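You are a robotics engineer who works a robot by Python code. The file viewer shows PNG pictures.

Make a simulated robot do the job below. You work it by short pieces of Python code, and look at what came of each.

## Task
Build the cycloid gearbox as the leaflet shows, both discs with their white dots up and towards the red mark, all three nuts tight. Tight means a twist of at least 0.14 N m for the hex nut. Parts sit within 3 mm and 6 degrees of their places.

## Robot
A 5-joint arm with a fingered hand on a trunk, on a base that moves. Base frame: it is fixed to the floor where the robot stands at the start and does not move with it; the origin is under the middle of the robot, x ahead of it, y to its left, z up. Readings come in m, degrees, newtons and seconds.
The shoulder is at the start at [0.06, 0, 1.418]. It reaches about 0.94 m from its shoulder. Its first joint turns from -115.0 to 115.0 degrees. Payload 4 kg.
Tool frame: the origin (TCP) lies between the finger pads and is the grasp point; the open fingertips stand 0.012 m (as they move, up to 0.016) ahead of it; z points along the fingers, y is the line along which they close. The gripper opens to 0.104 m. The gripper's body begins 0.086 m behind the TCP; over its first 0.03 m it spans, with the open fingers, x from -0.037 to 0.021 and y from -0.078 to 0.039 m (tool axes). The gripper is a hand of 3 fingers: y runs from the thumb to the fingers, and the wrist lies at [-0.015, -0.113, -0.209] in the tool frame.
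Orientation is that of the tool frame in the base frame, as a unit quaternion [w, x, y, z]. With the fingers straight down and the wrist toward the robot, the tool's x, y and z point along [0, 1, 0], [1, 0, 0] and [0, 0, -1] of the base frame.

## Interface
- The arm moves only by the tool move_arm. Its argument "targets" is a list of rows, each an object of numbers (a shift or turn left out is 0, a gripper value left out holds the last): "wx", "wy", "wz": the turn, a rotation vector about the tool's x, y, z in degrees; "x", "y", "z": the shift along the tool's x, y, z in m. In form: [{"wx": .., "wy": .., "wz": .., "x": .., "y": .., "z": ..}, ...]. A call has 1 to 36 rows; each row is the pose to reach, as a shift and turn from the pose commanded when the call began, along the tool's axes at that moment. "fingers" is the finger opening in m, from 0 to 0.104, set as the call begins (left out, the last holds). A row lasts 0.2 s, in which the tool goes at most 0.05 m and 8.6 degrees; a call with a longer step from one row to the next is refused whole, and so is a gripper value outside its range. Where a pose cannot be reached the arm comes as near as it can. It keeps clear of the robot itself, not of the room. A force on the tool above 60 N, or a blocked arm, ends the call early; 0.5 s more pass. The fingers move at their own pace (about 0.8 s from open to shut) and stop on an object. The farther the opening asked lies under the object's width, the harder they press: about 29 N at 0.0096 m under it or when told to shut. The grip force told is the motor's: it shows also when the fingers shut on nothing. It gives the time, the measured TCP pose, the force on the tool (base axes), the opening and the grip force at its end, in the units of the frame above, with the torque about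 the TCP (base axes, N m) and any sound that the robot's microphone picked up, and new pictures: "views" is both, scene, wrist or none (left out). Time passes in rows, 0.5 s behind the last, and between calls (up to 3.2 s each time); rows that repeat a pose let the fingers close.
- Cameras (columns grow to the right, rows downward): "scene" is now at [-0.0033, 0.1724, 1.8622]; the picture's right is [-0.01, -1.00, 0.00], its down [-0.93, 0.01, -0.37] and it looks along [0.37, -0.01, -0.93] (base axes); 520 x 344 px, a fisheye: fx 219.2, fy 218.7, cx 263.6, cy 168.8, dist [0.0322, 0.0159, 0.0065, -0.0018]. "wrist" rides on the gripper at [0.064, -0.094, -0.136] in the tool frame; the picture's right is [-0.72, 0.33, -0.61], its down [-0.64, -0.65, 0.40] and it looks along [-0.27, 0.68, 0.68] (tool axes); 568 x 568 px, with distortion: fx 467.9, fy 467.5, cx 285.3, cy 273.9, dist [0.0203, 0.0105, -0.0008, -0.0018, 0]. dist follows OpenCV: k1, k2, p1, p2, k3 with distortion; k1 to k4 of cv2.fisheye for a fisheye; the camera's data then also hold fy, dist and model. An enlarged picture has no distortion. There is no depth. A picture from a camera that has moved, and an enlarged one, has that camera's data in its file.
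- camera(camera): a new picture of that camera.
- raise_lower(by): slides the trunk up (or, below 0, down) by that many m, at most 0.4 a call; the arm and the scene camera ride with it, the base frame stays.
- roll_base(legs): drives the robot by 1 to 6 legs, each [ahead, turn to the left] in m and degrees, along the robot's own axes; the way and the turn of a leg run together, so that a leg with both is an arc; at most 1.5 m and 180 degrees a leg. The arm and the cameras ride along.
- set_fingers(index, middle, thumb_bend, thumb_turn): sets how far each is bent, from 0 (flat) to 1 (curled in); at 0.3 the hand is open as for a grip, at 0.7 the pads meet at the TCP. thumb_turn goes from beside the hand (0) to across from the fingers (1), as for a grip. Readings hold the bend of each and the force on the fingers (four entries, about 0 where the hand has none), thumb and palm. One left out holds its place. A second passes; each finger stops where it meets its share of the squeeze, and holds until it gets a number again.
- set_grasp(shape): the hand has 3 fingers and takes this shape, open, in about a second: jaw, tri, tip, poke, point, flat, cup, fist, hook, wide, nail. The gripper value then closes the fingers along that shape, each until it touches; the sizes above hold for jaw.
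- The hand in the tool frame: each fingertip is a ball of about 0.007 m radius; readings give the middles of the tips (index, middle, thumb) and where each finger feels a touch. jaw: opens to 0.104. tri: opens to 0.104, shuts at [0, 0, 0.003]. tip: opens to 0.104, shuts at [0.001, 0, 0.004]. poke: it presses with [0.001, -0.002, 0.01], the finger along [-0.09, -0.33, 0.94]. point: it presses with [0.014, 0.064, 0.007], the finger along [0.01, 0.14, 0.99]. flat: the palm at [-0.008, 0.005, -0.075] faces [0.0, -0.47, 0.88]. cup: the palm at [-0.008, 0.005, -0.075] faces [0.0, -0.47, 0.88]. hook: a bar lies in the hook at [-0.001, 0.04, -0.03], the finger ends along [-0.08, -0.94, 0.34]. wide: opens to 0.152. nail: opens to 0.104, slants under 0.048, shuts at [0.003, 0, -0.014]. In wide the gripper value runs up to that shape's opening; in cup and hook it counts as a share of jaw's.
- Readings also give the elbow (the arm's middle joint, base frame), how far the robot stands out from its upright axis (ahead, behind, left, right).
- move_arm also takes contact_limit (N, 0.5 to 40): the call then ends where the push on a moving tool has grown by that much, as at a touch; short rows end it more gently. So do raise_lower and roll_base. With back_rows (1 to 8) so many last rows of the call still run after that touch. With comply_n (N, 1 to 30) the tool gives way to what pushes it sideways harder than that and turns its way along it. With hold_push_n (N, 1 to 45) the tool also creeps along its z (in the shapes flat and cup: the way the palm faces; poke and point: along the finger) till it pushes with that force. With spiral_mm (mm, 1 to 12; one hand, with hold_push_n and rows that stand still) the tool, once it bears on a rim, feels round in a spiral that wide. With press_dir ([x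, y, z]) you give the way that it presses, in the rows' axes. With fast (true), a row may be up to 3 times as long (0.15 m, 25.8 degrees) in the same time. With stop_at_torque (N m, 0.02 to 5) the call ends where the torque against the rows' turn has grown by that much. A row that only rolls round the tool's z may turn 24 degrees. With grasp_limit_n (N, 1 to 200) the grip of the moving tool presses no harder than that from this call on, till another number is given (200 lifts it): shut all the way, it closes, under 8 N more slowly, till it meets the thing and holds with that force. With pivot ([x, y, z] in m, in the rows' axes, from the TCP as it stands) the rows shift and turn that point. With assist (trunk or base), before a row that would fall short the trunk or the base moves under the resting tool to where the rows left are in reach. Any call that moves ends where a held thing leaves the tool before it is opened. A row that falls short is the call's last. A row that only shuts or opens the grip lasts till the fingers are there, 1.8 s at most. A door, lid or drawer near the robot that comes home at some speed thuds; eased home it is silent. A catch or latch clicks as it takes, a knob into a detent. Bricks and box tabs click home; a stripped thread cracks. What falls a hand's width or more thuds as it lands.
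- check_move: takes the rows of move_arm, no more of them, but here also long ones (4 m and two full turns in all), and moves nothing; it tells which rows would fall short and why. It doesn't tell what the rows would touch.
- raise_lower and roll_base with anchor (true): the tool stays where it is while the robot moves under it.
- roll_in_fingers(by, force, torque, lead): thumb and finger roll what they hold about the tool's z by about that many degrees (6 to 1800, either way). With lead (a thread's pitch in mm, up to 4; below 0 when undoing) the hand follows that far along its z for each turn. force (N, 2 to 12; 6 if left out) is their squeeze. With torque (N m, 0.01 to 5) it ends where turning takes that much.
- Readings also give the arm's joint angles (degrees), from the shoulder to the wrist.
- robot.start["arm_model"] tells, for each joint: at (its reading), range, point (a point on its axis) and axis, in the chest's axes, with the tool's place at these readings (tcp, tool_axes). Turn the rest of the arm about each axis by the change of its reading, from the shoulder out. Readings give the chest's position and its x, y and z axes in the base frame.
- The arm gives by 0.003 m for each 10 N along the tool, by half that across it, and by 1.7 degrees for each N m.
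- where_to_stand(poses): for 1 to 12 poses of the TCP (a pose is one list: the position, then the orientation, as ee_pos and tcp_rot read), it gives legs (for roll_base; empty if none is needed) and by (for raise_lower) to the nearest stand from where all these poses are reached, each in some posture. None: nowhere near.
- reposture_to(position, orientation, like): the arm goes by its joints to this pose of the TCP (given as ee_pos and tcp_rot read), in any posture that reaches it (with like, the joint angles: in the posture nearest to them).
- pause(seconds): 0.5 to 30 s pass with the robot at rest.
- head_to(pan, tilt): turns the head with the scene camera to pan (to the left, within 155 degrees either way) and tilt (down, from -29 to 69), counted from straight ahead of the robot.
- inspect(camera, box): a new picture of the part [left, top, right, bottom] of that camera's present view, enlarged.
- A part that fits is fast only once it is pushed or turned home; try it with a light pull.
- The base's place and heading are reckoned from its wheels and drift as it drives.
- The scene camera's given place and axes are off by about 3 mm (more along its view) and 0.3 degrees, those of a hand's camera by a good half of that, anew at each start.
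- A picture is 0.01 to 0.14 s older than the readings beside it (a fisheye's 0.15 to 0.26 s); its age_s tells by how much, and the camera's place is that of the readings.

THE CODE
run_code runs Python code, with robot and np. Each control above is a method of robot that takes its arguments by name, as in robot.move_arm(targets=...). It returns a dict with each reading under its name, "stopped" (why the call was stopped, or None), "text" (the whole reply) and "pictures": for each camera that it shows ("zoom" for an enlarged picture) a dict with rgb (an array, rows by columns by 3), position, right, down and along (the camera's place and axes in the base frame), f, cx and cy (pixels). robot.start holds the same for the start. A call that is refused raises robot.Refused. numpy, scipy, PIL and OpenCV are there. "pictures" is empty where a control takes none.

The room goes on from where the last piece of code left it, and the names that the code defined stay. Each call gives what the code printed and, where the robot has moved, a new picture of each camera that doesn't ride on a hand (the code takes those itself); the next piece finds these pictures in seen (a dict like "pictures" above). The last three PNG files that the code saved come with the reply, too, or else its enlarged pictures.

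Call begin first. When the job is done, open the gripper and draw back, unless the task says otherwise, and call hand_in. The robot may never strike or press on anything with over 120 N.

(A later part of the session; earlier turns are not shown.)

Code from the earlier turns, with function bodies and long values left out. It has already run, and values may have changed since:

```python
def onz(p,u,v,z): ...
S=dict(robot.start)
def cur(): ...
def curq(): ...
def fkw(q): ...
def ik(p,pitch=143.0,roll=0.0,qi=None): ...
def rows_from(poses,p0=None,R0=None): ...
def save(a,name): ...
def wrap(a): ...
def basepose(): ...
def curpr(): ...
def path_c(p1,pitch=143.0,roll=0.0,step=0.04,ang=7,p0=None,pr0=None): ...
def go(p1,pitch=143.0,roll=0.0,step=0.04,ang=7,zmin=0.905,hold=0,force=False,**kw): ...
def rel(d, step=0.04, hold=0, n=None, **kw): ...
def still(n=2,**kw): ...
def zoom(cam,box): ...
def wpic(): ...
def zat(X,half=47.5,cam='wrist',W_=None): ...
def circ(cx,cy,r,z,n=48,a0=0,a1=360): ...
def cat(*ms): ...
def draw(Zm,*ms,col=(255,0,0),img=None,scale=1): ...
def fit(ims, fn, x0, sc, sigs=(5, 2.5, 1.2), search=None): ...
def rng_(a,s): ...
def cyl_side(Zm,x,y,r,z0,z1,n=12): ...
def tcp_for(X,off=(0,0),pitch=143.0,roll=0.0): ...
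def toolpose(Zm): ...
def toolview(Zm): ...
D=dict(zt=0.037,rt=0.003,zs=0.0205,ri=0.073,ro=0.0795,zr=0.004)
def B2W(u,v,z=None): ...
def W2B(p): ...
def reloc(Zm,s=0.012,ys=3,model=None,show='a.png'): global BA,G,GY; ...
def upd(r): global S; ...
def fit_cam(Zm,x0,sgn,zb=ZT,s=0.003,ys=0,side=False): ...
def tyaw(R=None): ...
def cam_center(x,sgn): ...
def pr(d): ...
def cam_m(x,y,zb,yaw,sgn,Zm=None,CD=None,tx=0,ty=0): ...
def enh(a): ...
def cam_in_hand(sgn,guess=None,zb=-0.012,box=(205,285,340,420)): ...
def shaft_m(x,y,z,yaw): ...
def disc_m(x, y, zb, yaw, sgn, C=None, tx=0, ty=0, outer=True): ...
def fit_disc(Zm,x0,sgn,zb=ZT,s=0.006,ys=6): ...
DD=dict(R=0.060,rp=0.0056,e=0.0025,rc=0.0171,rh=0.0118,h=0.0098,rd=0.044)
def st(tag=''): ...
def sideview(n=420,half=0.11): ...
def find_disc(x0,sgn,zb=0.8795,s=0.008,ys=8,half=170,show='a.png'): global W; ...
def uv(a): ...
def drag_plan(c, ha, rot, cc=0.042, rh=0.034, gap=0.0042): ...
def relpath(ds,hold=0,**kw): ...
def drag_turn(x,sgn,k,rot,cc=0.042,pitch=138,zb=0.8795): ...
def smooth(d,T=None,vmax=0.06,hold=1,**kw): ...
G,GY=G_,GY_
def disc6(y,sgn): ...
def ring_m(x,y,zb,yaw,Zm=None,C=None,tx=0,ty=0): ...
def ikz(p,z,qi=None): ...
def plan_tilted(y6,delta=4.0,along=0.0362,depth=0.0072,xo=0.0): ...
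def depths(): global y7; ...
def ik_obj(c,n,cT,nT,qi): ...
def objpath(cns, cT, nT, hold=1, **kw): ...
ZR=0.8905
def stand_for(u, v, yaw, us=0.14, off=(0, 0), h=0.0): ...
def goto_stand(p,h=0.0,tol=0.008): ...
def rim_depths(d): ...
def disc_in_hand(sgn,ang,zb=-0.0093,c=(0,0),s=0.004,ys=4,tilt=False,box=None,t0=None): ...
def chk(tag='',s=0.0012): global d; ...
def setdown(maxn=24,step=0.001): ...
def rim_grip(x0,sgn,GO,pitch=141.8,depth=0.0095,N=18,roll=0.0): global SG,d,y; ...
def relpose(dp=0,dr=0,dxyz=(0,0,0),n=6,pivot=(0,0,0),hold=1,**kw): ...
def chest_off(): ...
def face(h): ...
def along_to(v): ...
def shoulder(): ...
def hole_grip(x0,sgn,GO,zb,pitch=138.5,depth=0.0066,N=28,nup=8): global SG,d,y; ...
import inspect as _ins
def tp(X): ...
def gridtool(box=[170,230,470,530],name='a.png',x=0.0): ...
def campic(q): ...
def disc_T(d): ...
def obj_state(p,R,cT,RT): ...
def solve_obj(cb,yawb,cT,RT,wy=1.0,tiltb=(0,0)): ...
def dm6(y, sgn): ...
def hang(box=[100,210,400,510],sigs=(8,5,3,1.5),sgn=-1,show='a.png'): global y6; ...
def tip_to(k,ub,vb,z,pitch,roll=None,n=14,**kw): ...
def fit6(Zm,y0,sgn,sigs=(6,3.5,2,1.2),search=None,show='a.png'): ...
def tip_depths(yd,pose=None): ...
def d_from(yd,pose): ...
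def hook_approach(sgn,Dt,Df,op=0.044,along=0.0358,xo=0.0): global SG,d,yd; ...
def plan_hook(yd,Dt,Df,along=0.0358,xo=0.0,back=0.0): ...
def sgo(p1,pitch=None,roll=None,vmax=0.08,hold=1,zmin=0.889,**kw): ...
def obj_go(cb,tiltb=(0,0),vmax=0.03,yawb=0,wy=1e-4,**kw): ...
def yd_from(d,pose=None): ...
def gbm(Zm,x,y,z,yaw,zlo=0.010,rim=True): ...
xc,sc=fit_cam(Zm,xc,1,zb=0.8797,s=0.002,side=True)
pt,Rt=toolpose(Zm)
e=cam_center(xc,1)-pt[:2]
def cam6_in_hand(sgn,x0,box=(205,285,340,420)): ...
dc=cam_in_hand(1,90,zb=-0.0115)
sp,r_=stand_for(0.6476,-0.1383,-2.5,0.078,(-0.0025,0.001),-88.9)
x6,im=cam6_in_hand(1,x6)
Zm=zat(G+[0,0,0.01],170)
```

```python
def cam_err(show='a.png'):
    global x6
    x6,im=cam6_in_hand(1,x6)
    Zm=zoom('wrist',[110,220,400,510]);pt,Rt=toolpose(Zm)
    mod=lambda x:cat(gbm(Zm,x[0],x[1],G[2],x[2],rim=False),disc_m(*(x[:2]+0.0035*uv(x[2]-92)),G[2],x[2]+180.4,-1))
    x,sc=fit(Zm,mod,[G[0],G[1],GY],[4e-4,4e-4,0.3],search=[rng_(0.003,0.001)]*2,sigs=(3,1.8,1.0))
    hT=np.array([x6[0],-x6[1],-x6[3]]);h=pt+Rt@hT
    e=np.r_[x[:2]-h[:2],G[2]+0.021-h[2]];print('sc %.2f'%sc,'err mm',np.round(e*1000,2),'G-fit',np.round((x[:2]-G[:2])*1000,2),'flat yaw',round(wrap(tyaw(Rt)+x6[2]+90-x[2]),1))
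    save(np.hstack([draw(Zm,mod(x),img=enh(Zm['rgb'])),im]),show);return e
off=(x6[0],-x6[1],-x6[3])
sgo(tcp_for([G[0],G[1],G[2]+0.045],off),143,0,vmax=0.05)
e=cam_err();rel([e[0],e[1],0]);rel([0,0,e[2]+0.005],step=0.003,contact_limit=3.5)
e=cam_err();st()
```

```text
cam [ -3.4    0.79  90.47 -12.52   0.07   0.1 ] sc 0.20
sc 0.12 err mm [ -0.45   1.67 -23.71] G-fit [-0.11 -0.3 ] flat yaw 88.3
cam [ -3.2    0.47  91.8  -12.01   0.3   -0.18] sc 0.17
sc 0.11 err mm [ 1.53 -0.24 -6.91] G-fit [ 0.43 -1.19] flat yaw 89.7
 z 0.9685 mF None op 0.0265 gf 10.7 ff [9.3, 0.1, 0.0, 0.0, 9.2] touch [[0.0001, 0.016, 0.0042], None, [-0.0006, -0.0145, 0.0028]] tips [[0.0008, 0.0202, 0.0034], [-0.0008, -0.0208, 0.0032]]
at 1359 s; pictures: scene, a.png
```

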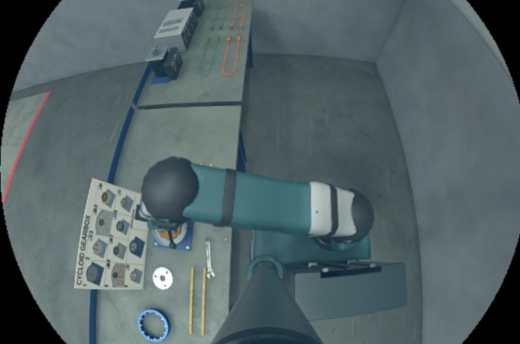

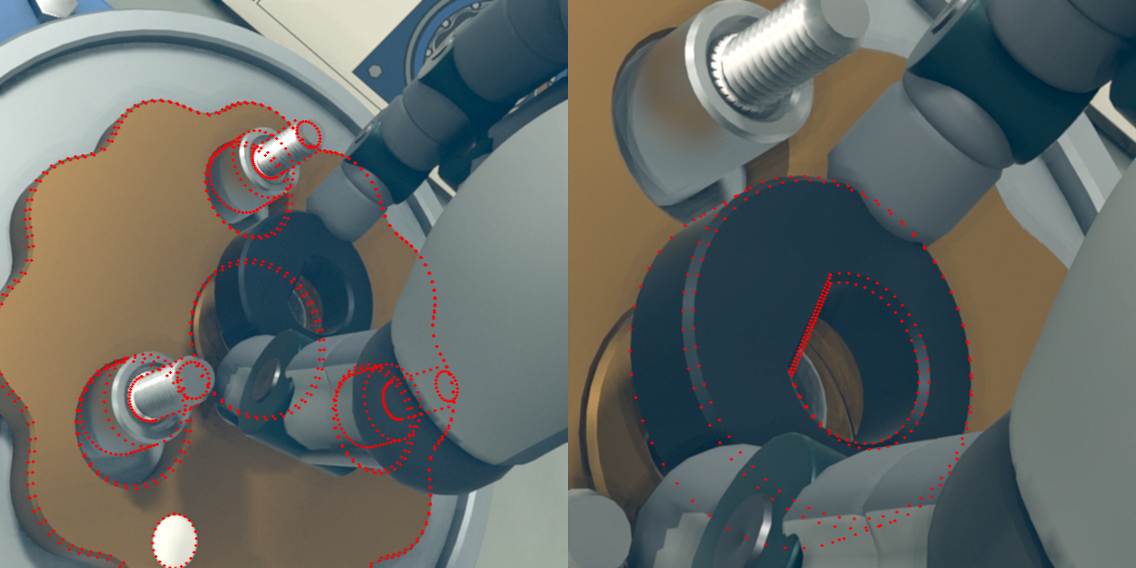

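```python
def cam_err(show='a.png'):
    global x6
    x6,im=cam6_in_hand(1,x6)
    Zm=zoom('wrist',[110,220,400,510]);pt,Rt=toolpose(Zm)
    def mod(x):
        ms=[]
        for a in (30,150):
            s=x[:2]+0.034*uv(a+x[2]);ms+=[circ(*s,D['rt'],x[3]+D['zt'],40),cyl_side(Zm,*s,0.004,x[3]+0.023,x[3]+D['zt']-0.001,14)]
        return cat(*ms,disc_m(*(x[:2]+x[4]*uv(x[2]-90)+x[5]*uv(x[2])),x[3],x[2]+180.4,-1))
    x,sc=fit(Zm,mod,[G[0],G[1],GY,G[2],0.0033,-0.0002],[4e-4,4e-4,0.3,6e-4,2e-4,2e-4],search=[rng_(0.003,0.001)]*2,sigs=(3,1.8,1.0))
    hT=np.array([x6[0],-x6[1],-x6[3]]);h=pt+Rt@hT
    e=np.r_[x[:2]-h[:2],x[3]+0.021-h[2]];print('sc %.2f'%sc,'err mm',np.round(e*1000,2),'G-fit',np.round((x[[0,1,3]]-G)*1000,2),x[4:],'flat yaw',round(wrap(tyaw(Rt)+x6[2]+90-x[2]),1))
    Z2=zoom('wrist',[250,325,320,395]);im2=draw(Z2,shaft_m(x[0],x[1],x[3],x[2]+90),img=enh(Z2['rgb']))
    save(np.hstack([draw(Zm,mod(x),img=enh(Zm['rgb'])),im2]),show);return e
e=cam_err();rel([e[0],e[1],e[2]+0.002],step=0.002,contact_limit=3.5,hold=1);e=cam_err()
```

```text
cam [ -3.24   0.54  91.66 -12.1    0.37  -0.08] sc 0.17
sc 0.13 err mm [ 0.38 -0.01 -6.39] G-fit [-0.64 -0.97  0.44] [0.004  0.0006] flat yaw 89.7
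cam [ -3.2    0.43  92.19 -11.98   0.1   -0.38] sc 0.16
sc 0.11 err mm [ 0.75 -0.48 -1.97] G-fit [ 0.4  -0.65 -0.77] [ 0.0034 -0.0003] flat yaw 90.1
at 1360 s; pictures: scene, a.png
```

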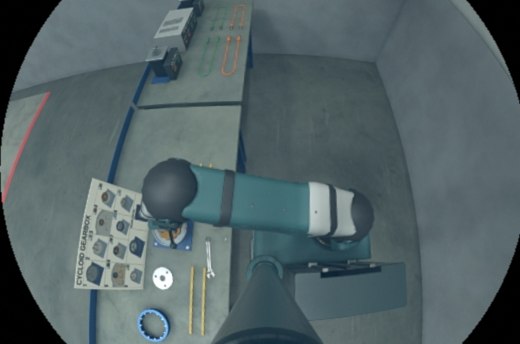

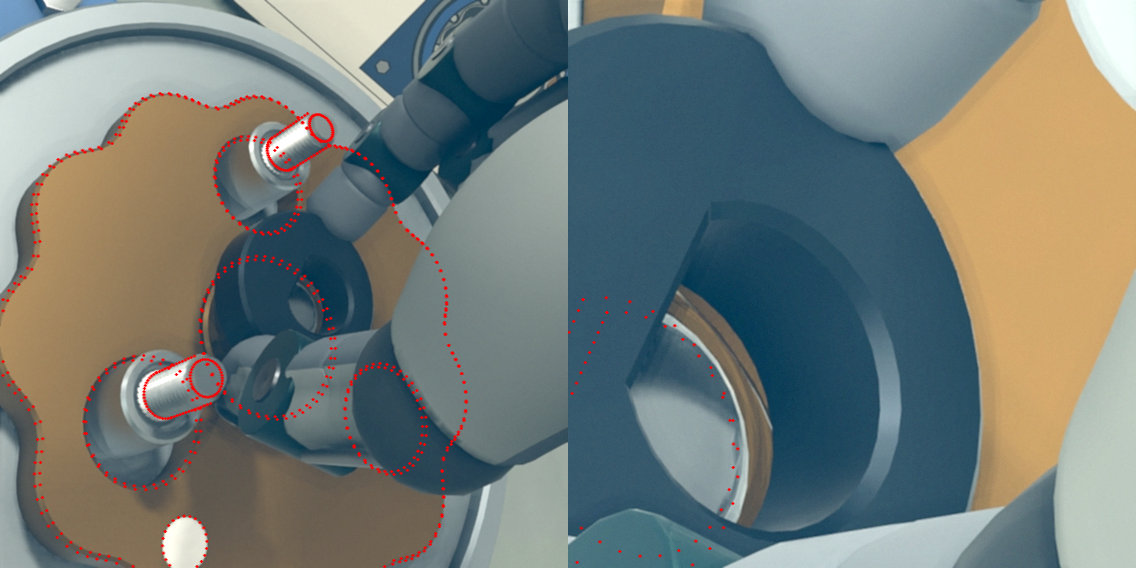

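```python
rel([e[0]*0.5,e[1]*0.5,0])
for i in range(9):
    r=rel([0,0,-0.001],hold=2);print(i,S['ee_pos'][2],S['mean force'],S['opening'],S['finger forces'])
    if S['mean force'][2]>2.0: break
Zm=zoom('wrist',[190,270,350,430]);save(enh(Zm['rgb']),'a.png')
```

```text
0 0.9617 [0.12, 0.01, -0.04] 0.0265 [9.2, 0.0, 0.0, 0.0, 9.3, 0.1]
1 0.9619 [-0.04, 0.45, -0.32] 0.0265 [9.3, 0.0, 0.0, 0.0, 9.4, 0.0]
2 0.9614 [0.4, 0.25, -0.07] 0.0265 [9.6, 0.0, 0.1, 0.0, 9.1, 0.1]
3 0.9595 [0.75, -0.49, -0.27] 0.0265 [9.8, 0.0, 0.1, 0.0, 9.0, 0.0]
4 0.9588 [1.2, 0.1, -0.06] 0.0264 [9.6, 0.1, 0.0, 0.2, 9.4, 0.0]
5 0.9574 [1.42, 0.56, 0.1] 0.0264 [10.4, 0.1, 0.0, 0.1, 8.7, 0.1]
6 0.9562 [0.49, 0.06, -0.09] 0.0264 [9.6, 0.0, 0.1, 0.0, 9.6, 0.0]
7 0.9542 [0.06, 0.07, -0.42] 0.0264 [9.5, 0.0, 0.0, 0.1, 9.5, 0.0]
8 0.9548 [0.77, -0.87, -0.47] 0.0264 [9.7, 0.1, 0.1, 0.0, 9.5, 0.0]
at 1367 s; pictures: scene, a.png
```

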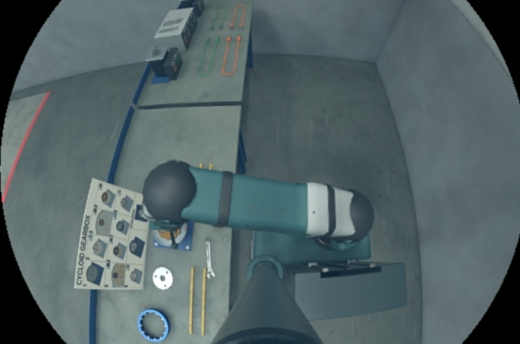

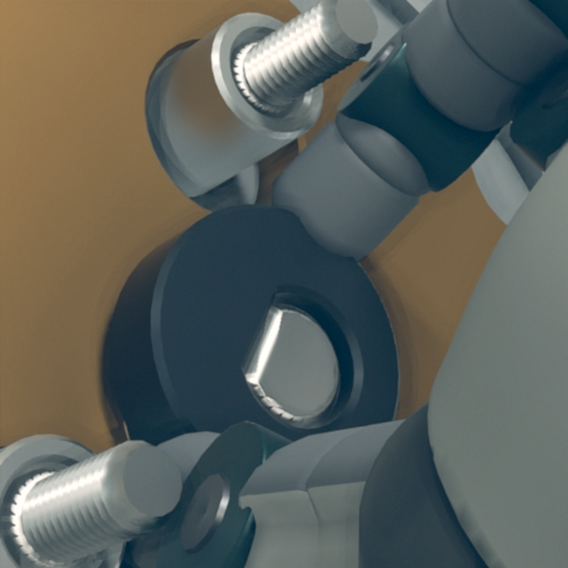

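```python
for i in range(4):
    r=rel([0,0,-0.001],hold=2);print(i,S['ee_pos'][2],S['mean force'],S['opening'],S['finger forces'])
    if S['mean force'][2]>1.5: break
still(5,fingers=0.036);st()
r=rel([0,0,0.035],step=0.005,contact_limit=4);st()
sgo(B2W(0.60,-0.165,1.02),155,0)
W=wpic();Zm=zat(G+[0,0,0.015],90)
xk,sc=fit(Zm,lambda x:cam_m(x[0],x[1],x[3],x[2],1,Zm),[G[0],G[1],GY+90,G[2]+0.01],[4e-4,4e-4,2,5e-4],search=[rng_(0.002,0.001)]*2,sigs=(3,2,1.2));print(W2B(xk[:2]),xk[2]-GY,xk[3]-G[2],sc)
save(draw(Zm,cam_m(xk[0],xk[1],xk[3],xk[2],1,Zm),img=enh(Zm['rgb'])),'a.png')
```

```text
0 0.9528 [1.05, -0.26, 0.44] 0.0264 [10.1, 0.0, 0.0, 0.0, 9.1, 0.1]
1 0.9529 [0.16, -0.13, 0.1] 0.0265 [9.5, 0.0, 0.1, 0.0, 10.2, 0.1]
2 0.9524 [-0.26, -1.65, 2.5] 0.0265 [9.6, 0.0, 0.0, 0.0, 12.9, 0.1]
 z 0.9526 mF [1.19, -1.06, 2.53] op 0.0359 gf 0.0 ff [0.3, 0.0, 0.0, 0.0, 3.1] touch [None, None, [0.001, -0.0277, 0.006]] tips [[-0.0006, 0.0262, 0.0043], [-0.0017, -0.027, 0.0028]]
 z 0.9876 mF None op 0.037 gf 0.0 ff [0.0, 0.0, 0.1, 0.0, 0.1] touch None tips [[-0.0008, 0.0252, 0.0043], [0.0001, -0.026, 0.0031]]
[ 0.6486 -0.1381] 88.94798016893351 0.008985543924885264 0.23462430500447823
at 1375 s; pictures: scene, a.png
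```

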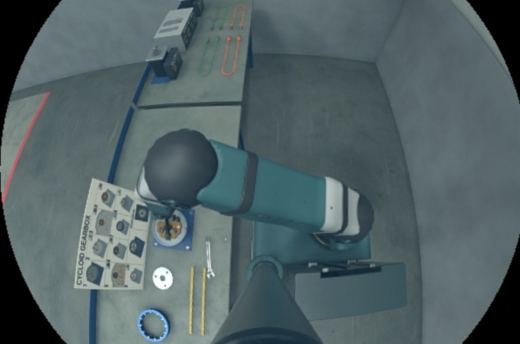

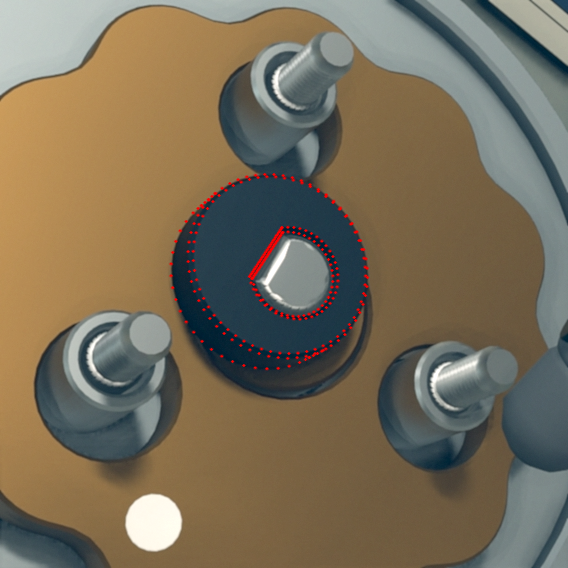

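```python
sgo(B2W(0.50,-0.22,1.02),145,0,vmax=0.15)
upd(robot.set_grasp(shape='poke'))
along_to(0.45);face(-65);print(basepose(),shoulder())
r=sgo(B2W(0.455,0.385,0.975),145,0,vmax=0.12);print(curq())
xd,sc,Zd=find_disc([*B2W(0.47,0.41),GY-8],1,zb=0.8797,s=0.012,ys=8);save(enh(W['rgb']),'b.png');print(S['fingertips'])
```

```text
base [  0.0644   0.4452 -88.7035] None
[  0.0602   0.4438 -64.6035] [0.0879 0.3895 1.3602]
[-64.2  49.7 138.4 -42.9   0.1]
disc [0.4635 0.4165] dot -9.0 sc 0.24
[[0.0032, 0.0001, 0.0031], [-0.009, -0.0048, -0.0471], [0.0058, -0.0038, -0.0407]]
at 1385 s; pictures: scene, a.png, b.png
```

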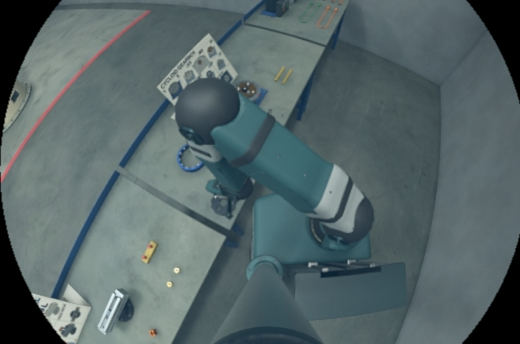

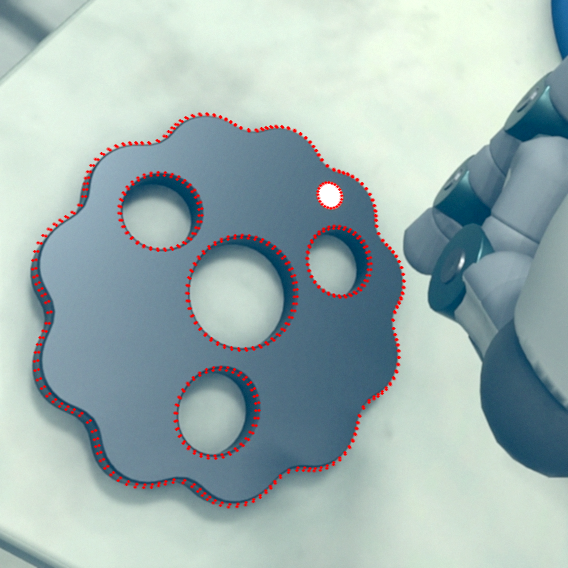

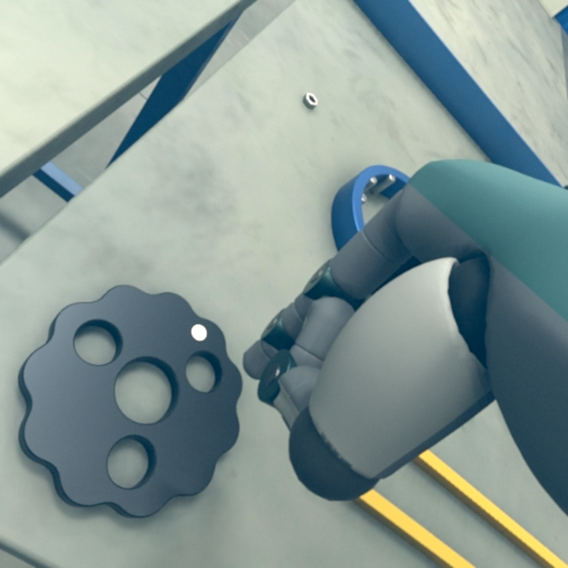

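```python
x1=drag_turn(xd,1,1,-55,cc=0.047,zb=0.8797)
xd,sc,Zd=find_disc(x1,1,zb=0.8797,s=0.012,ys=12)
```

```text
ends at [0.5117 0.3807]
Traceback (most recent call last):
  File "code191", line 1, in <module>
    x1=drag_turn(xd,1,1,-55,cc=0.047,zb=0.8797)
  File "code105", line 23, in drag_turn
    rel([*(h0-tp[:2]),0]);r=rel([0,0,zb+0.0070-tp[2]],step=0.0015,contact_limit=3.5);st('in hole')
                            ~~~^^^^^^^^^^^^^^^^^^^^^^^^^^^^^^^^^^^^^^^^^^^^^^^^^^^^^
  File "code29", line 11, in rel
    r=upd(robot.move_arm(targets=rows_from(ps,p0,R0),**kw))
          ~~~~~~~~~~~~~~^^^^^^^^^^^^^^^^^^^^^^^^^^^^^^^^^^
Refused: the rows must be a list of 1 to 36 entries
at 1386 s; pictures: scene, 1640_zoom.png
```

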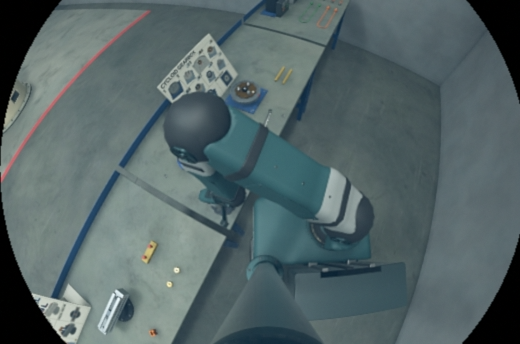

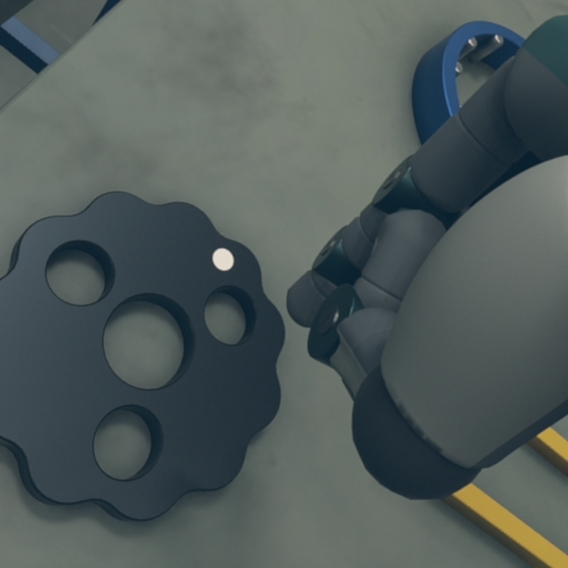

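```python
print(S['text'][:700]); print(W2B(cur()[0]),curpr()); print(xd,W2B(xd[:2]))
W=wpic();save(enh(W['rgb']),'b.png')
```

```text
clock: 1386.4
ee_pos: [0.2363, 0.5787, 0.9812]
tcp_rot: [-0.01, 0.512, 0.859, -0.017]
wrist_force: [-1.3, 0.2, 0.8]
torque: [0.04, -0.02, 0.05]
opening: 0.0
grasp_force: 0.1
shape: poke
bend: [0.71, 0.93, 1.0, 1.0]
finger forces: [0.1, 0.1, 0.0, 0.0, 0.0, 0.0]
fingertips: [[0.0032, 0.0001, 0.0031], [-0.009, -0.0048, -0.0471], [0.0058, -0.0038, -0.0407]]
joint angles: [-70.7, 49.4, 0.0, 136.8, 0.0, -40.9, 0.0]
elbow: [0.1502, 0.5154, 1.554]
joints allow a turn about the tool's z of: [0.0, 0.0]
trunk travel left (down, up): [-0.873, 0.117]
robot x, y, heading: [-0.1421, 0.4228, -42.4]
stands out: [0.286, 0.286, 0.417, 0.326]
chest position: [-0.1404, 0.4238, 1.3602]
chest axes: [[0.7382, -0.67
[0.4694 0.4451 0.9812] (np.float64(145.3), np.float64(0.0))
[ 0.2416  0.5499 13.1538] [0.4635 0.4165]
at 1386 s; pictures: b.png
```

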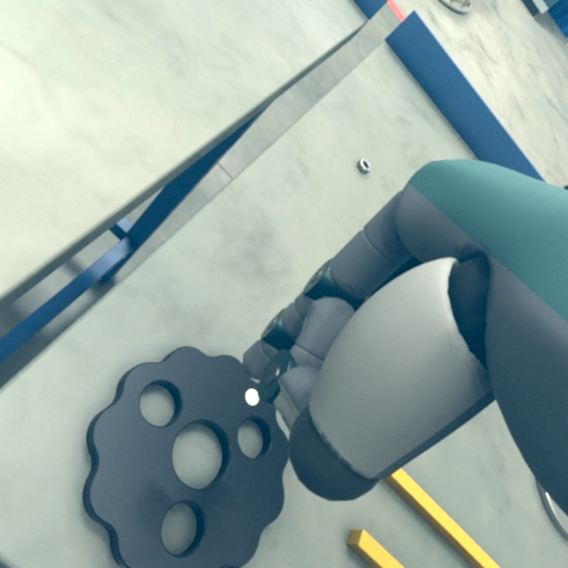

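```python
tipc=np.array(S['fingertips'][0]);h0=xd[:2]+0.034*uv(xd[2]+90)
P=tcp_for([*h0,0.8797+0.035],tipc,138);print(W2B(P),ik(P,138,0))
ps,ok=path_c(P,138,0);print(ok,len(ps));rows=rows_from(ps);print(rows)
print(robot.check_move(targets=rows)['text'])
```

```text
[0.4688 0.4468 0.9178] (array([-70.8977,  65.7006, 131.7693, -59.47  ,   0.    ]), np.True_)
True 2
[{'x': 0.0008885701251836812, 'y': 0.0010415986371725026, 'z': 0.031693679465118814, 'wx': -3.600344008212437, 'wy': 0.016192622350882018, 'wz': 0.06619274209093924}, {'x': 0.001777140250367349, 'y': 0.002083197274345025, 'z': 0.06338735893023752, 'wx': -7.250366407374286, 'wy': 0.017424003421787702, 'wz': -0.06440195077539006}]
every row is in reach
fingertips at the last pose, as now bent (base frame): [[0.233, 0.584, 0.915], [0.231, 0.569, 0.964], [0.226, 0.583, 0.958]]
at 1386 s; pictures: scene
```

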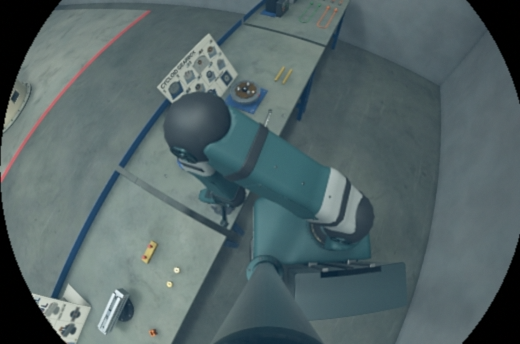

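```python
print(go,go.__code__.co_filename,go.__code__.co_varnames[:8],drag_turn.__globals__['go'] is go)
r=sgo(P,138,0,vmax=0.04,contact_limit=4);print(r['text'][:200],W2B(cur()[0]),curpr())
```

```text
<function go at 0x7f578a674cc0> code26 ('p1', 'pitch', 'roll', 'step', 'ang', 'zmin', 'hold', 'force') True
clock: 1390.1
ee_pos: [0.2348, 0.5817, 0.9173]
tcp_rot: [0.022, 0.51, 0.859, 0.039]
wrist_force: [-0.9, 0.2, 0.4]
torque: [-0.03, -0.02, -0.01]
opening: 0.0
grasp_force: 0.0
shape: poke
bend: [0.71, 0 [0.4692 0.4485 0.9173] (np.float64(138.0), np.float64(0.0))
at 1390 s; pictures: scene
```

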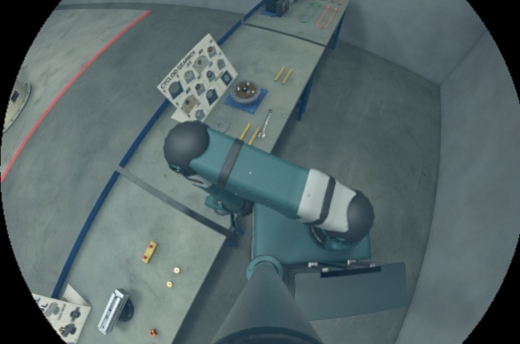

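```python
def upd(r):
    global S
    S.pop('touch',None);S.pop('mean force',None)
    for k,v in r.items():
        if k not in ('pictures',): S[k]=v
    for l in r['text'].split('\n'):
        if any(w in l for w in ('short','sound','heard','thud','click','crack')): print('  >>',l[:200])
    return r
def drag_turn(x,sgn,k,rot,cc=0.047,pitch=138,zb=0.8797):
    ha=x[2]+(-30,90,210)[k];pts,cend=drag_plan(x[:2],ha,rot,cc);print('ends at',W2B(cend))
    tipc=np.array(S['fingertips'][0]);h0=x[:2]+0.034*uv(ha)
    P=tcp_for([*h0,zb+0.035],tipc,pitch);sgo(P,pitch,0,vmax=0.07);assert np.linalg.norm(cur()[0]-P)<0.005
    Zd=zoom('wrist',[40,150,440,550]);x2,sc=fit_disc(Zd,x,sgn,zb=zb,s=0.003,ys=2);assert sc>0.12,sc
    pt,Rt=toolpose(Zd);tp=pt+Rt@np.array(S['fingertips'][0]);h0=x2[:2]+0.034*uv(ha)
    rel([*(h0-tp[:2]),0]);r=rel([0,0,zb+0.0070-tp[2]],step=0.0015,contact_limit=3.5);st('in hole')
    rel([0,0,0.0007])
    h0=x[:2]+0.034*uv(ha)
    relpath([[*(p-h0),0] for p in pts],hold=1,contact_limit=12);st('dragged')
    back=-0.003*uv(ha+rot+90*np.sign(rot));rel([*back,0]);rel([0,0,0.03],step=0.006);
    sgo(np.r_[cend-0.02*uv(tyaw())-0.015*uv(tyaw()+90),0.975],143,0,vmax=0.1)
    return np.r_[cend,x[2]+rot]
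x1=drag_turn(xd,1,1,-55)
xd,sc,Zd=find_disc(x1,1,zb=0.8797,s=0.012,ys=12)
```

```text
ends at [0.5117 0.3807]
Traceback (most recent call last):
  File "code195", line 22, in <module>
    x1=drag_turn(xd,1,1,-55)
  File "code195", line 13, in drag_turn
    Zd=zoom('wrist',[40,150,440,550]);x2,sc=fit_disc(Zd,x,sgn,zb=zb,s=0.003,ys=2);assert sc>0.12,sc
                                                                                         ^^^^^^^
AssertionError: 0.10778001932385942
at 1391 s; pictures: scene, 1649_zoom.png
```

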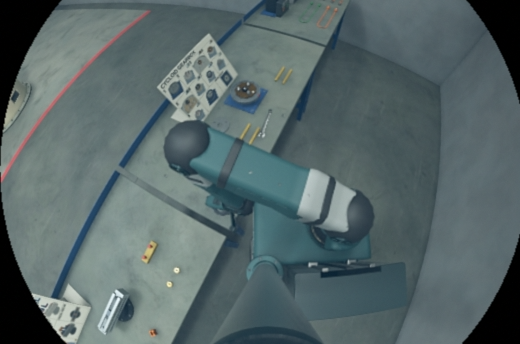

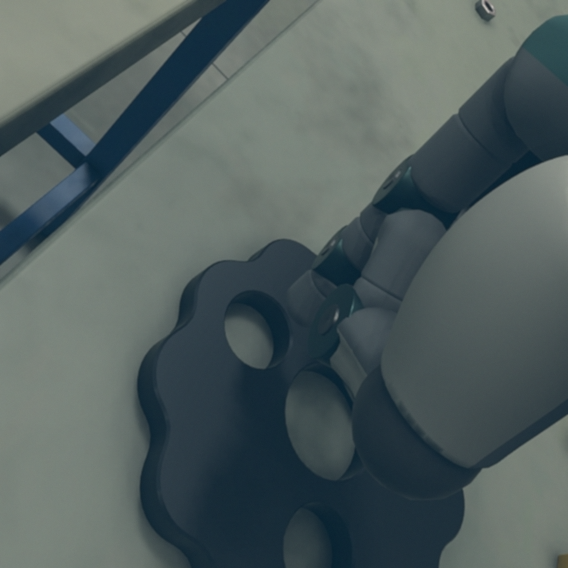

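```python
src=_ins.getsource(drag_turn).replace("assert sc>0.12,sc","assert sc>0.08 and np.linalg.norm(x2[:2]-x[:2])<0.004,sc;save(draw(Zd,disc_m(x2[0],x2[1],zb,x2[2],sgn),img=enh(Zd['rgb'])),'b.png')")
exec(src)
x1=drag_turn(xd,1,1,-55)
xd,sc,Zd=find_disc(x1,1,zb=0.8797,s=0.012,ys=12)
```

```text
ends at [0.5117 0.3807]
in hole z 0.8908 mF None op 0.0 gf 0.0 ff [0.0, 0.0, 0.0, 0.1, 0.1] touch None tips [[0.0032, 0.0001, 0.0031], [0.0058, -0.0038, -0.0407]]
dragged z 0.892 mF None op 0.0 gf 0.1 ff [1.6, 0.0, 0.0, 0.0, 0.0] touch [[-0.0022, -0.0058, 0.0023], None, None] tips [[0.0024, -0.0039, 0.0005], [0.0058, -0.0038, -0.0407]]
disc [0.5137 0.3827] dot -67.5 sc 0.27
at 1406 s; pictures: scene, b.png, a.png
```

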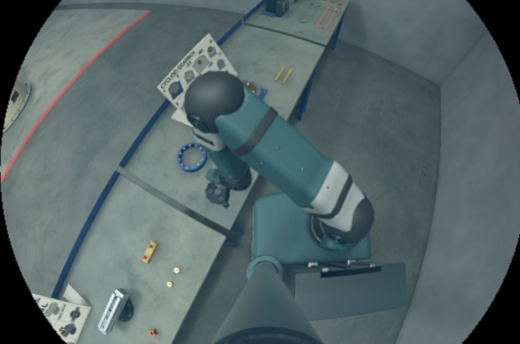

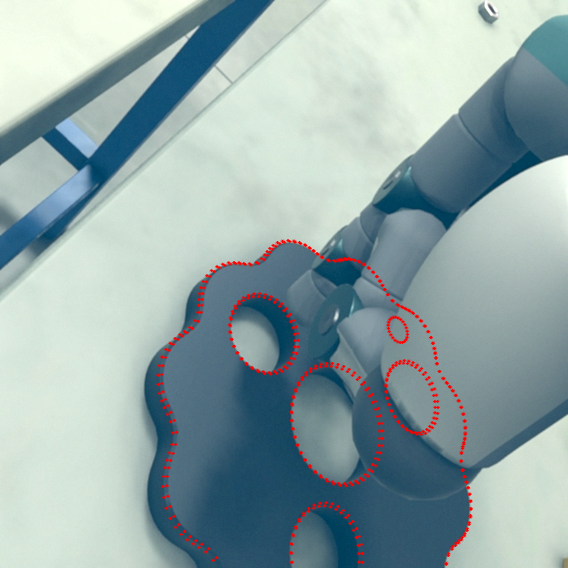

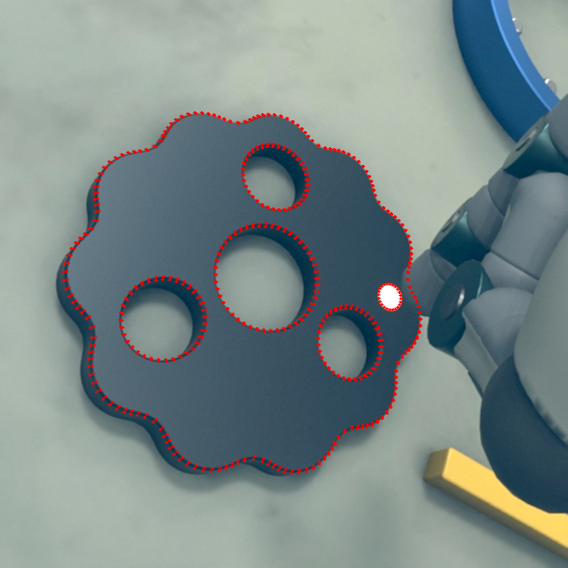

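```python
x1=drag_turn(xd,1,2,-52)
xd,sc,Zd=find_disc(x1,1,zb=0.8797,s=0.012,ys=12);save(enh(W['rgb']),'b.png')
```

```text
ends at [0.5647 0.4081]
in hole z 0.8896 mF None op 0.0 gf 0.0 ff [1.2, 0.1, 0.1, 0.0, 0.0] touch [[0.0053, 0.0016, 0.0105], None, None] tips [[0.0018, -0.0018, 0.0025], [0.0058, -0.0038, -0.0407]]
dragged z 0.8914 mF None op 0.0 gf 0.1 ff [1.6, 0.0, 0.1, 0.1, 0.1] touch [[-0.0011, 0.0073, 0.0025], None, None] tips [[0.0012, 0.0006, 0.0025], [0.0058, -0.0038, -0.0407]]
disc [0.5658 0.4106] dot -125.7 sc 0.27
at 1421 s; pictures: scene, a.png, b.png
```

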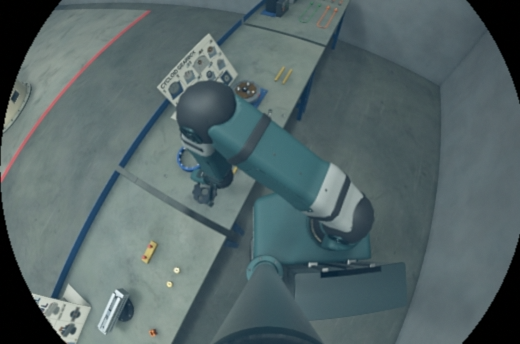

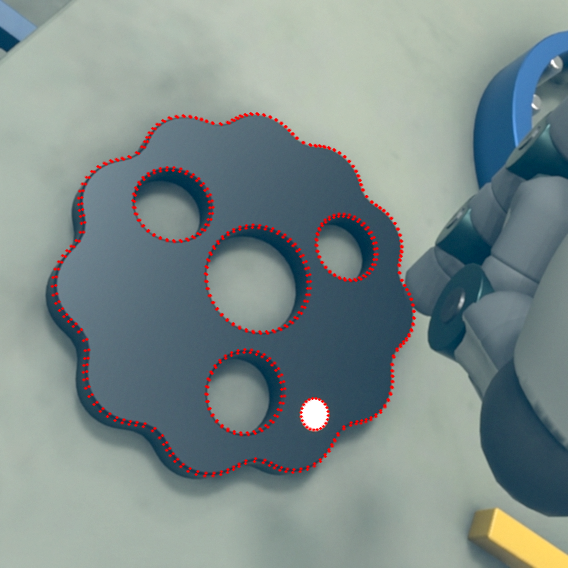

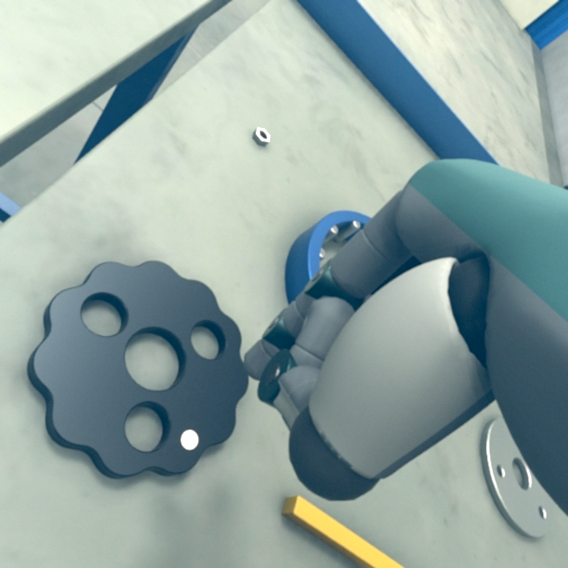

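```python
print([W2B(onz(W,*px,ZR)) for px in [(291,497),(301,497),(396,566)]])
upd(robot.set_grasp(shape='tip'));still(3,fingers=0.044)
def web_mid(x): return x[:2]+0.017*uv(x[2]+30)
P=tcp_for([*web_mid(xd),0.917],(0,0,0),143,4);sgo(P,143,4,vmax=0.06)
Zd=zoom('wrist',[40,150,440,550]);x2,sc=fit_disc(Zd,xd,1,zb=0.8797,s=0.003,ys=2);pt,Rt=toolpose(Zd);print(sc,W2B(x2[:2]),wrap(x2[2]-tyaw(Rt)),S['fingertips']);assert sc>0.08
m=pt+Rt@((np.array(S['fingertips'][0])+S['fingertips'][2])/2);e=web_mid(x2)-m[:2];print(e)
rel([*e,0]);r=rel([0,0,0.8905-pt[2]],step=0.0015,contact_limit=3.5);st()
Zd=zoom('wrist',[120,220,400,500]);save(enh(Zd['rgb']),'a.png')
```

```text
[array([0.544 , 0.3074, 0.8905]), array([0.5472, 0.3011, 0.8905]), array([0.5453, 0.2217, 0.8905])]
0.20136766899221098 [0.5656 0.4096] -120.9641181517421 [[0.0008, 0.0286, 0.0039], [-0.009, -0.0048, -0.0471], [0.0002, -0.0304, 0.0029]]
[ 0.0008 -0.0011]
STOP stopped in row 18: the force on the tool changed by as much as was asked; the commanded pose now lies on the row's line, as far along as the tool got
 z 0.8922 mF None op 0.0435 gf 0.1 ff [1.1, 0.0, 0.0, 0.0, 0.0] touch [[0.003, 0.0309, 0.0122], None, None] tips [[0.0004, 0.0292, 0.0039], [0.0002, -0.0304, 0.0029]]
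at 1431 s; pictures: scene, a.png
```

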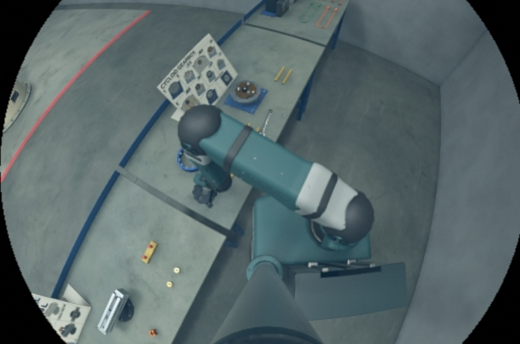

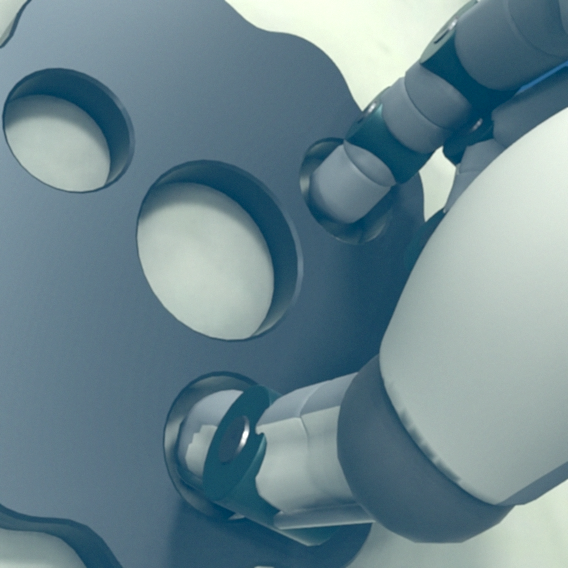

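```python
relpose(dp=-1.0,dxyz=(0,0,0.0008),n=4)
still(8,fingers=0.0,grasp_limit_n=6);st()
dv=B2W(0.5185,0.368)-x2[:2]
smooth([*dv,0],vmax=0.03,contact_limit=10);st()
still(4,fingers=0.043)
Zd=zoom('wrist',[40,150,440,550]);x2,sc=fit_disc(Zd,[*B2W(0.5185,0.368),tyaw()-121],1,zb=0.8797,s=0.005,ys=4);pt,Rt=toolpose(Zd);print(sc,W2B(x2[:2]),wrap(x2[2]-tyaw(Rt)),wrap(x2[2]-GY))
m=pt+Rt@((np.array(S['fingertips'][0])+S['fingertips'][2])/2);e=web_mid(x2)-m[:2];print(e)
save(draw(Zd,disc_m(x2[0],x2[1],0.8797,x2[2],1),img=enh(Zd['rgb'])),'a.png')
```

```text
z 0.8929 mF [-0.25, 0.24, 0.15] op 0.0328 gf 6.3 ff [5.2, 0.0, 0.0, 0.0, 5.8] touch [[-0.0002, 0.018, 0.004], None, [-0.0002, -0.0188, 0.0043]] tips [[-0.0005, 0.0229, 0.0045], [0.0, -0.0242, 0.0029]]
 z 0.8936 mF None op 0.0311 gf 6.3 ff [6.2, 0.0, 0.0, 0.0, 5.1] touch [[0.0016, 0.019, 0.0045], None, [-0.0007, -0.0181, 0.0035]] tips [[0.001, 0.0232, 0.0041], [0.0012, -0.0244, 0.0026]]
0.18212449457636992 [0.5215 0.3681] -120.43615894005168 -131.06823792672452
[0.0019 0.0015]
at 1440 s; pictures: scene, a.png
```

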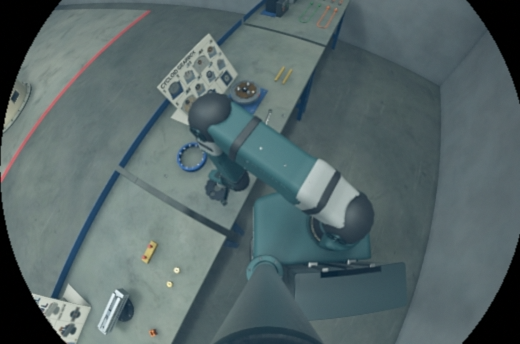

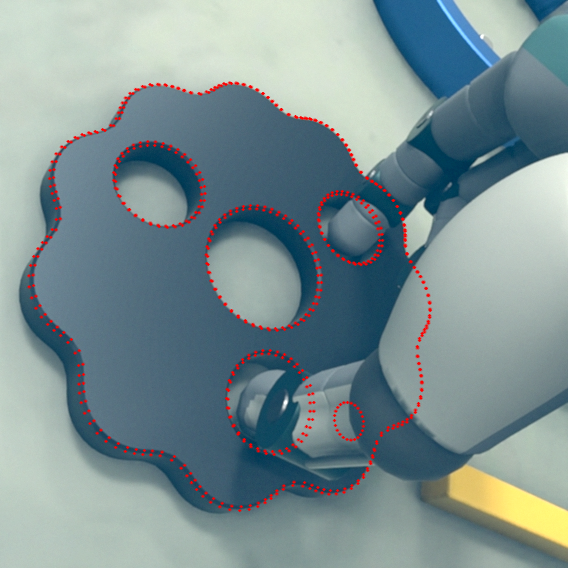

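```python
rel([e[0]*0.7,e[1]*0.7,0]);r=rel([0,0,-0.003],step=0.001,contact_limit=3.5)
still(8,hold_push_n=8);st('push')
still(12,fingers=0.0,grasp_limit_n=18,hold_push_n=8);st('shut')
yd=np.r_[x2[:2],0.8797+DD['h'],0,0,np.radians(wrap(x2[2]))]
for i in range(7):
    r=rel([0,0,0.002],hold=2);st('up')
    if S['opening']<0.026: break
Zm=zoom('wrist',[40,150,440,550]);yd,sc=fit6(Zm,yd+[0,0,0.005,0,0,0],1,sigs=(9,6,3.5,2,1.2));print(tip_depths(yd,toolpose(Zm)))
```

```text
STOP stopped in row 3: the force on the tool changed by as much as was asked; the commanded pose now lies on the row's line, as far along as the tool got
push z 0.8926 mF [-0.11, -0.29, 7.03] op 0.0438 gf 0.1 ff [0.0, 0.1, 0.0, 0.1, 7.6] touch [None, None, [0.0028, -0.0331, 0.0111]] tips [[0.0004, 0.0275, 0.0031], [0.0002, -0.03, 0.0032]]
shut z 0.8914 mF [-2.82, -1.09, 7.68] op 0.0317 gf 18.2 ff [14.9, 0.0, 0.0, 0.1, 22.3] touch [[0.0013, 0.0178, 0.0039], None, [0.0009, -0.0206, 0.0042]] tips [[0.0006, 0.0223, 0.0039], [0.0002, -0.023, 0.0028]]
up z 0.8915 mF [-2.26, -0.57, 2.06] op 0.032 gf 18.0 ff [15.2, 0.1, 0.0, 0.1, 19.2] touch [[0.0009, 0.0185, 0.0044], None, [0.0001, -0.0192, 0.004]] tips [[0.0006, 0.0223, 0.0039], [0.0002, -0.023, 0.0028]]
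up z 0.8918 mF [-0.53, -0.11, -2.43] op 0.0315 gf 18.0 ff [15.4, 0.1, 0.1, 0.0, 16.1] touch [[0.0007, 0.0189, 0.0039], None, [0.0009, -0.0169, 0.0032]] tips [[0.0006, 0.0223, 0.0039], [0.0002, -0.023, 0.0028]]
up z 0.8939 mF [-0.37, -0.21, -4.53] op 0.0312 gf 17.6 ff [15.5, 0.0, 0.0, 0.0, 15.4] touch [[0.0011, 0.0192, 0.0036], None, [0.0003, -0.0176, 0.0026]] tips [[0.0016, 0.0235, 0.0038], [0.0004, -0.0222, 0.003]]
up z 0.8987 mF [-0.28, 0.06, 1.11] op 0.0254 gf 18.2 ff [27.5, 0.1, 0.0, 0.1, 20.7] touch [[0.0003, 0.0196, 0.0118], None, [0.0004, -0.0171, 0.0102]] tips [[0.001, 0.0179, 0.0026], [0.0025, -0.0168, 0.002]]
sc 0.22 top centre [0.5225 0.3688 0.8902] dot -132.3 tilt(u,v) [ 0.4 -0.3]
[ -7.4 -66.8  -7.2]
at 1450 s; pictures: scene, a.png
```

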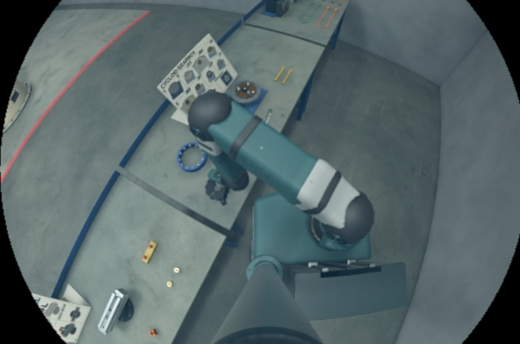

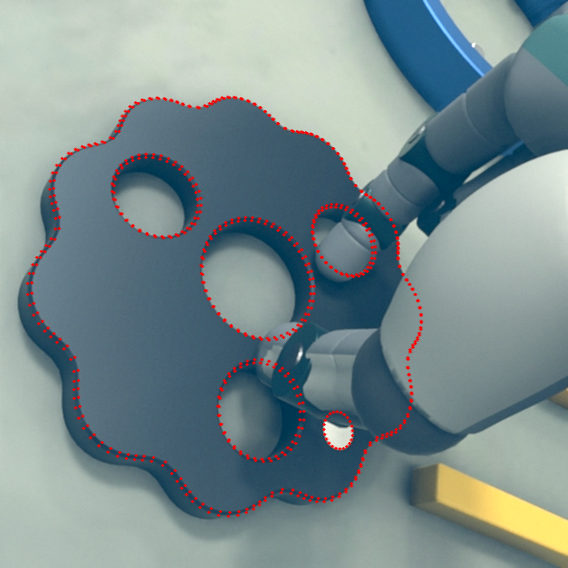

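```python
still(4,fingers=0.04);rel([0,0,0.05],step=0.015)
def hv(x,k,va):
    H=x[:2]+0.034*uv(x[2]+(-30,90,210)[k]);V=x[:2]+0.0519*uv(x[2]+va);dr=(H-V)/np.linalg.norm(H-V);Hc=H-dr*0.0118
    return (Hc+V)/2,np.degrees(np.arctan2(dr[1],dr[0])),np.linalg.norm(Hc-V)
xd=np.r_[yd[:2],GY-132.3];m,yw,L=hv(xd,1,-57.27);print(W2B(m),yw-GY,L)
face(-90);sp,r_=stand_for(*W2B(m),yw-GY,shoulder()[0],(0,0),-90);print(sp,basepose())
along_to(sp[1]);still(3,fingers=0.080)
sgo(np.r_[m-0.02*uv(yw),0.965],143,0,vmax=0.12)
xd,sc,Zd=find_disc(xd,1,zb=0.8797,s=0.009,ys=4);m,yw,L=hv(xd,1,-57.27);q,ok=ik(np.r_[m,0.892],143,0);print(yw-GY,tyaw(fkw(q)[1])-GY,S['fingertips']);save(enh(W['rgb']),'b.png')
```

```text
[0.504  0.3639] -22.433333450824012 0.07077403431290673
[0.0616 0.5903] [  0.0615   0.4439 -90.5035]
base [  0.0583   0.5903 -90.4035] None
disc [0.5222 0.3666] dot -131.9 sc 0.25
-22.038005577486366 -22.866157650246056 [[-0.0003, 0.0471, 0.0034], [-0.009, -0.0047, -0.0474], [-0.0003, -0.0482, 0.0025]]
at 1460 s; pictures: scene, a.png, b.png
```

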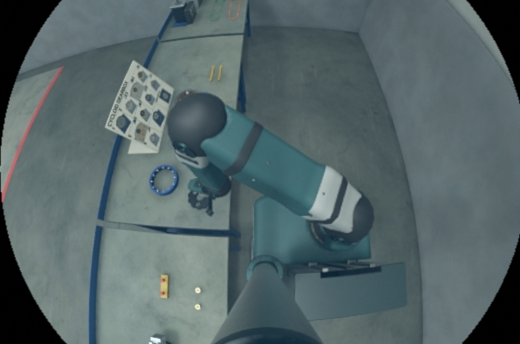

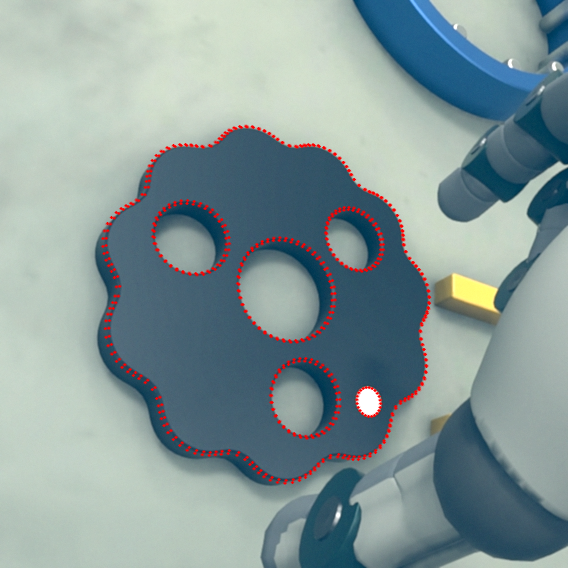

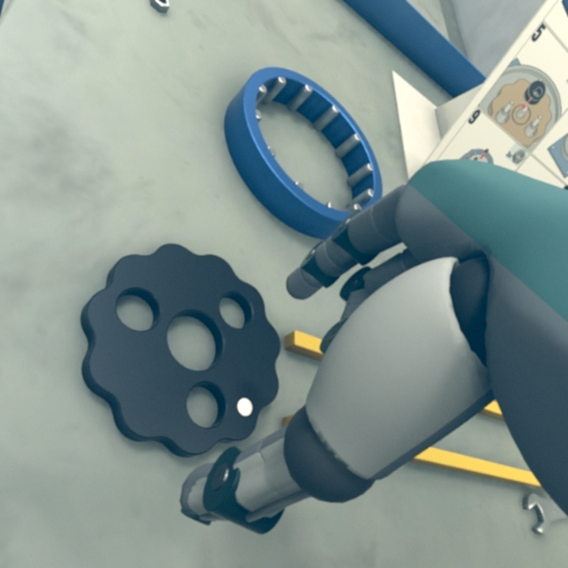

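```python
sgo(np.r_[m,0.915],142.8,0,vmax=0.06)
Zd=zoom('wrist',[40,150,440,550]);x2,sc=fit_disc(Zd,xd,1,zb=0.8797,s=0.003,ys=2);pt,Rt=toolpose(Zd);print(sc);assert sc>0.1
m,yw,L=hv(x2,1,-57.27);e=m-(pt+Rt@[0,0,0.003])[:2];print(e)
rel([*e,0]);r=rel([0,0,0.889-pt[2]],step=0.0015,contact_limit=3.5);st()
still(8,hold_push_n=10);st('push')
yd=np.r_[x2[:2],0.8797+DD['h'],0,0,np.radians(wrap(x2[2]))]
Zm=zoom('wrist',[40,150,440,550]);yd,sc=fit6(Zm,yd,1,sigs=(3.5,2,1.2));print(tip_depths(yd,toolpose(Zm)))
```

```text
0.17098688213656124
[-0.0001 -0.0022]
 z 0.8906 mF None op 0.0803 gf 0.1 ff [0.7, 0.0, 0.1, 0.0, 1.6] touch [[0.0027, 0.0514, 0.0112], None, [0.003, -0.054, 0.0098]] tips [[-0.0003, 0.0471, 0.0034], [-0.0001, -0.0493, 0.0027]]
push z 0.8911 mF [-0.24, 0.27, 9.53] op 0.0759 gf 0.7 ff [3.8, 0.1, 0.0, 0.1, 6.4] touch [[0.0027, 0.0474, 0.0108], None, [0.0042, -0.0506, 0.01]] tips [[0.0004, 0.0431, 0.0045], [-0.0007, -0.0461, 0.0028]]
sc 0.17 top centre [0.5225 0.366  0.8888] dot -132.2 tilt(u,v) [0.2 0.2]
[  1.8 -53.7   0.7]
at 1469 s; pictures: scene, a.png
```

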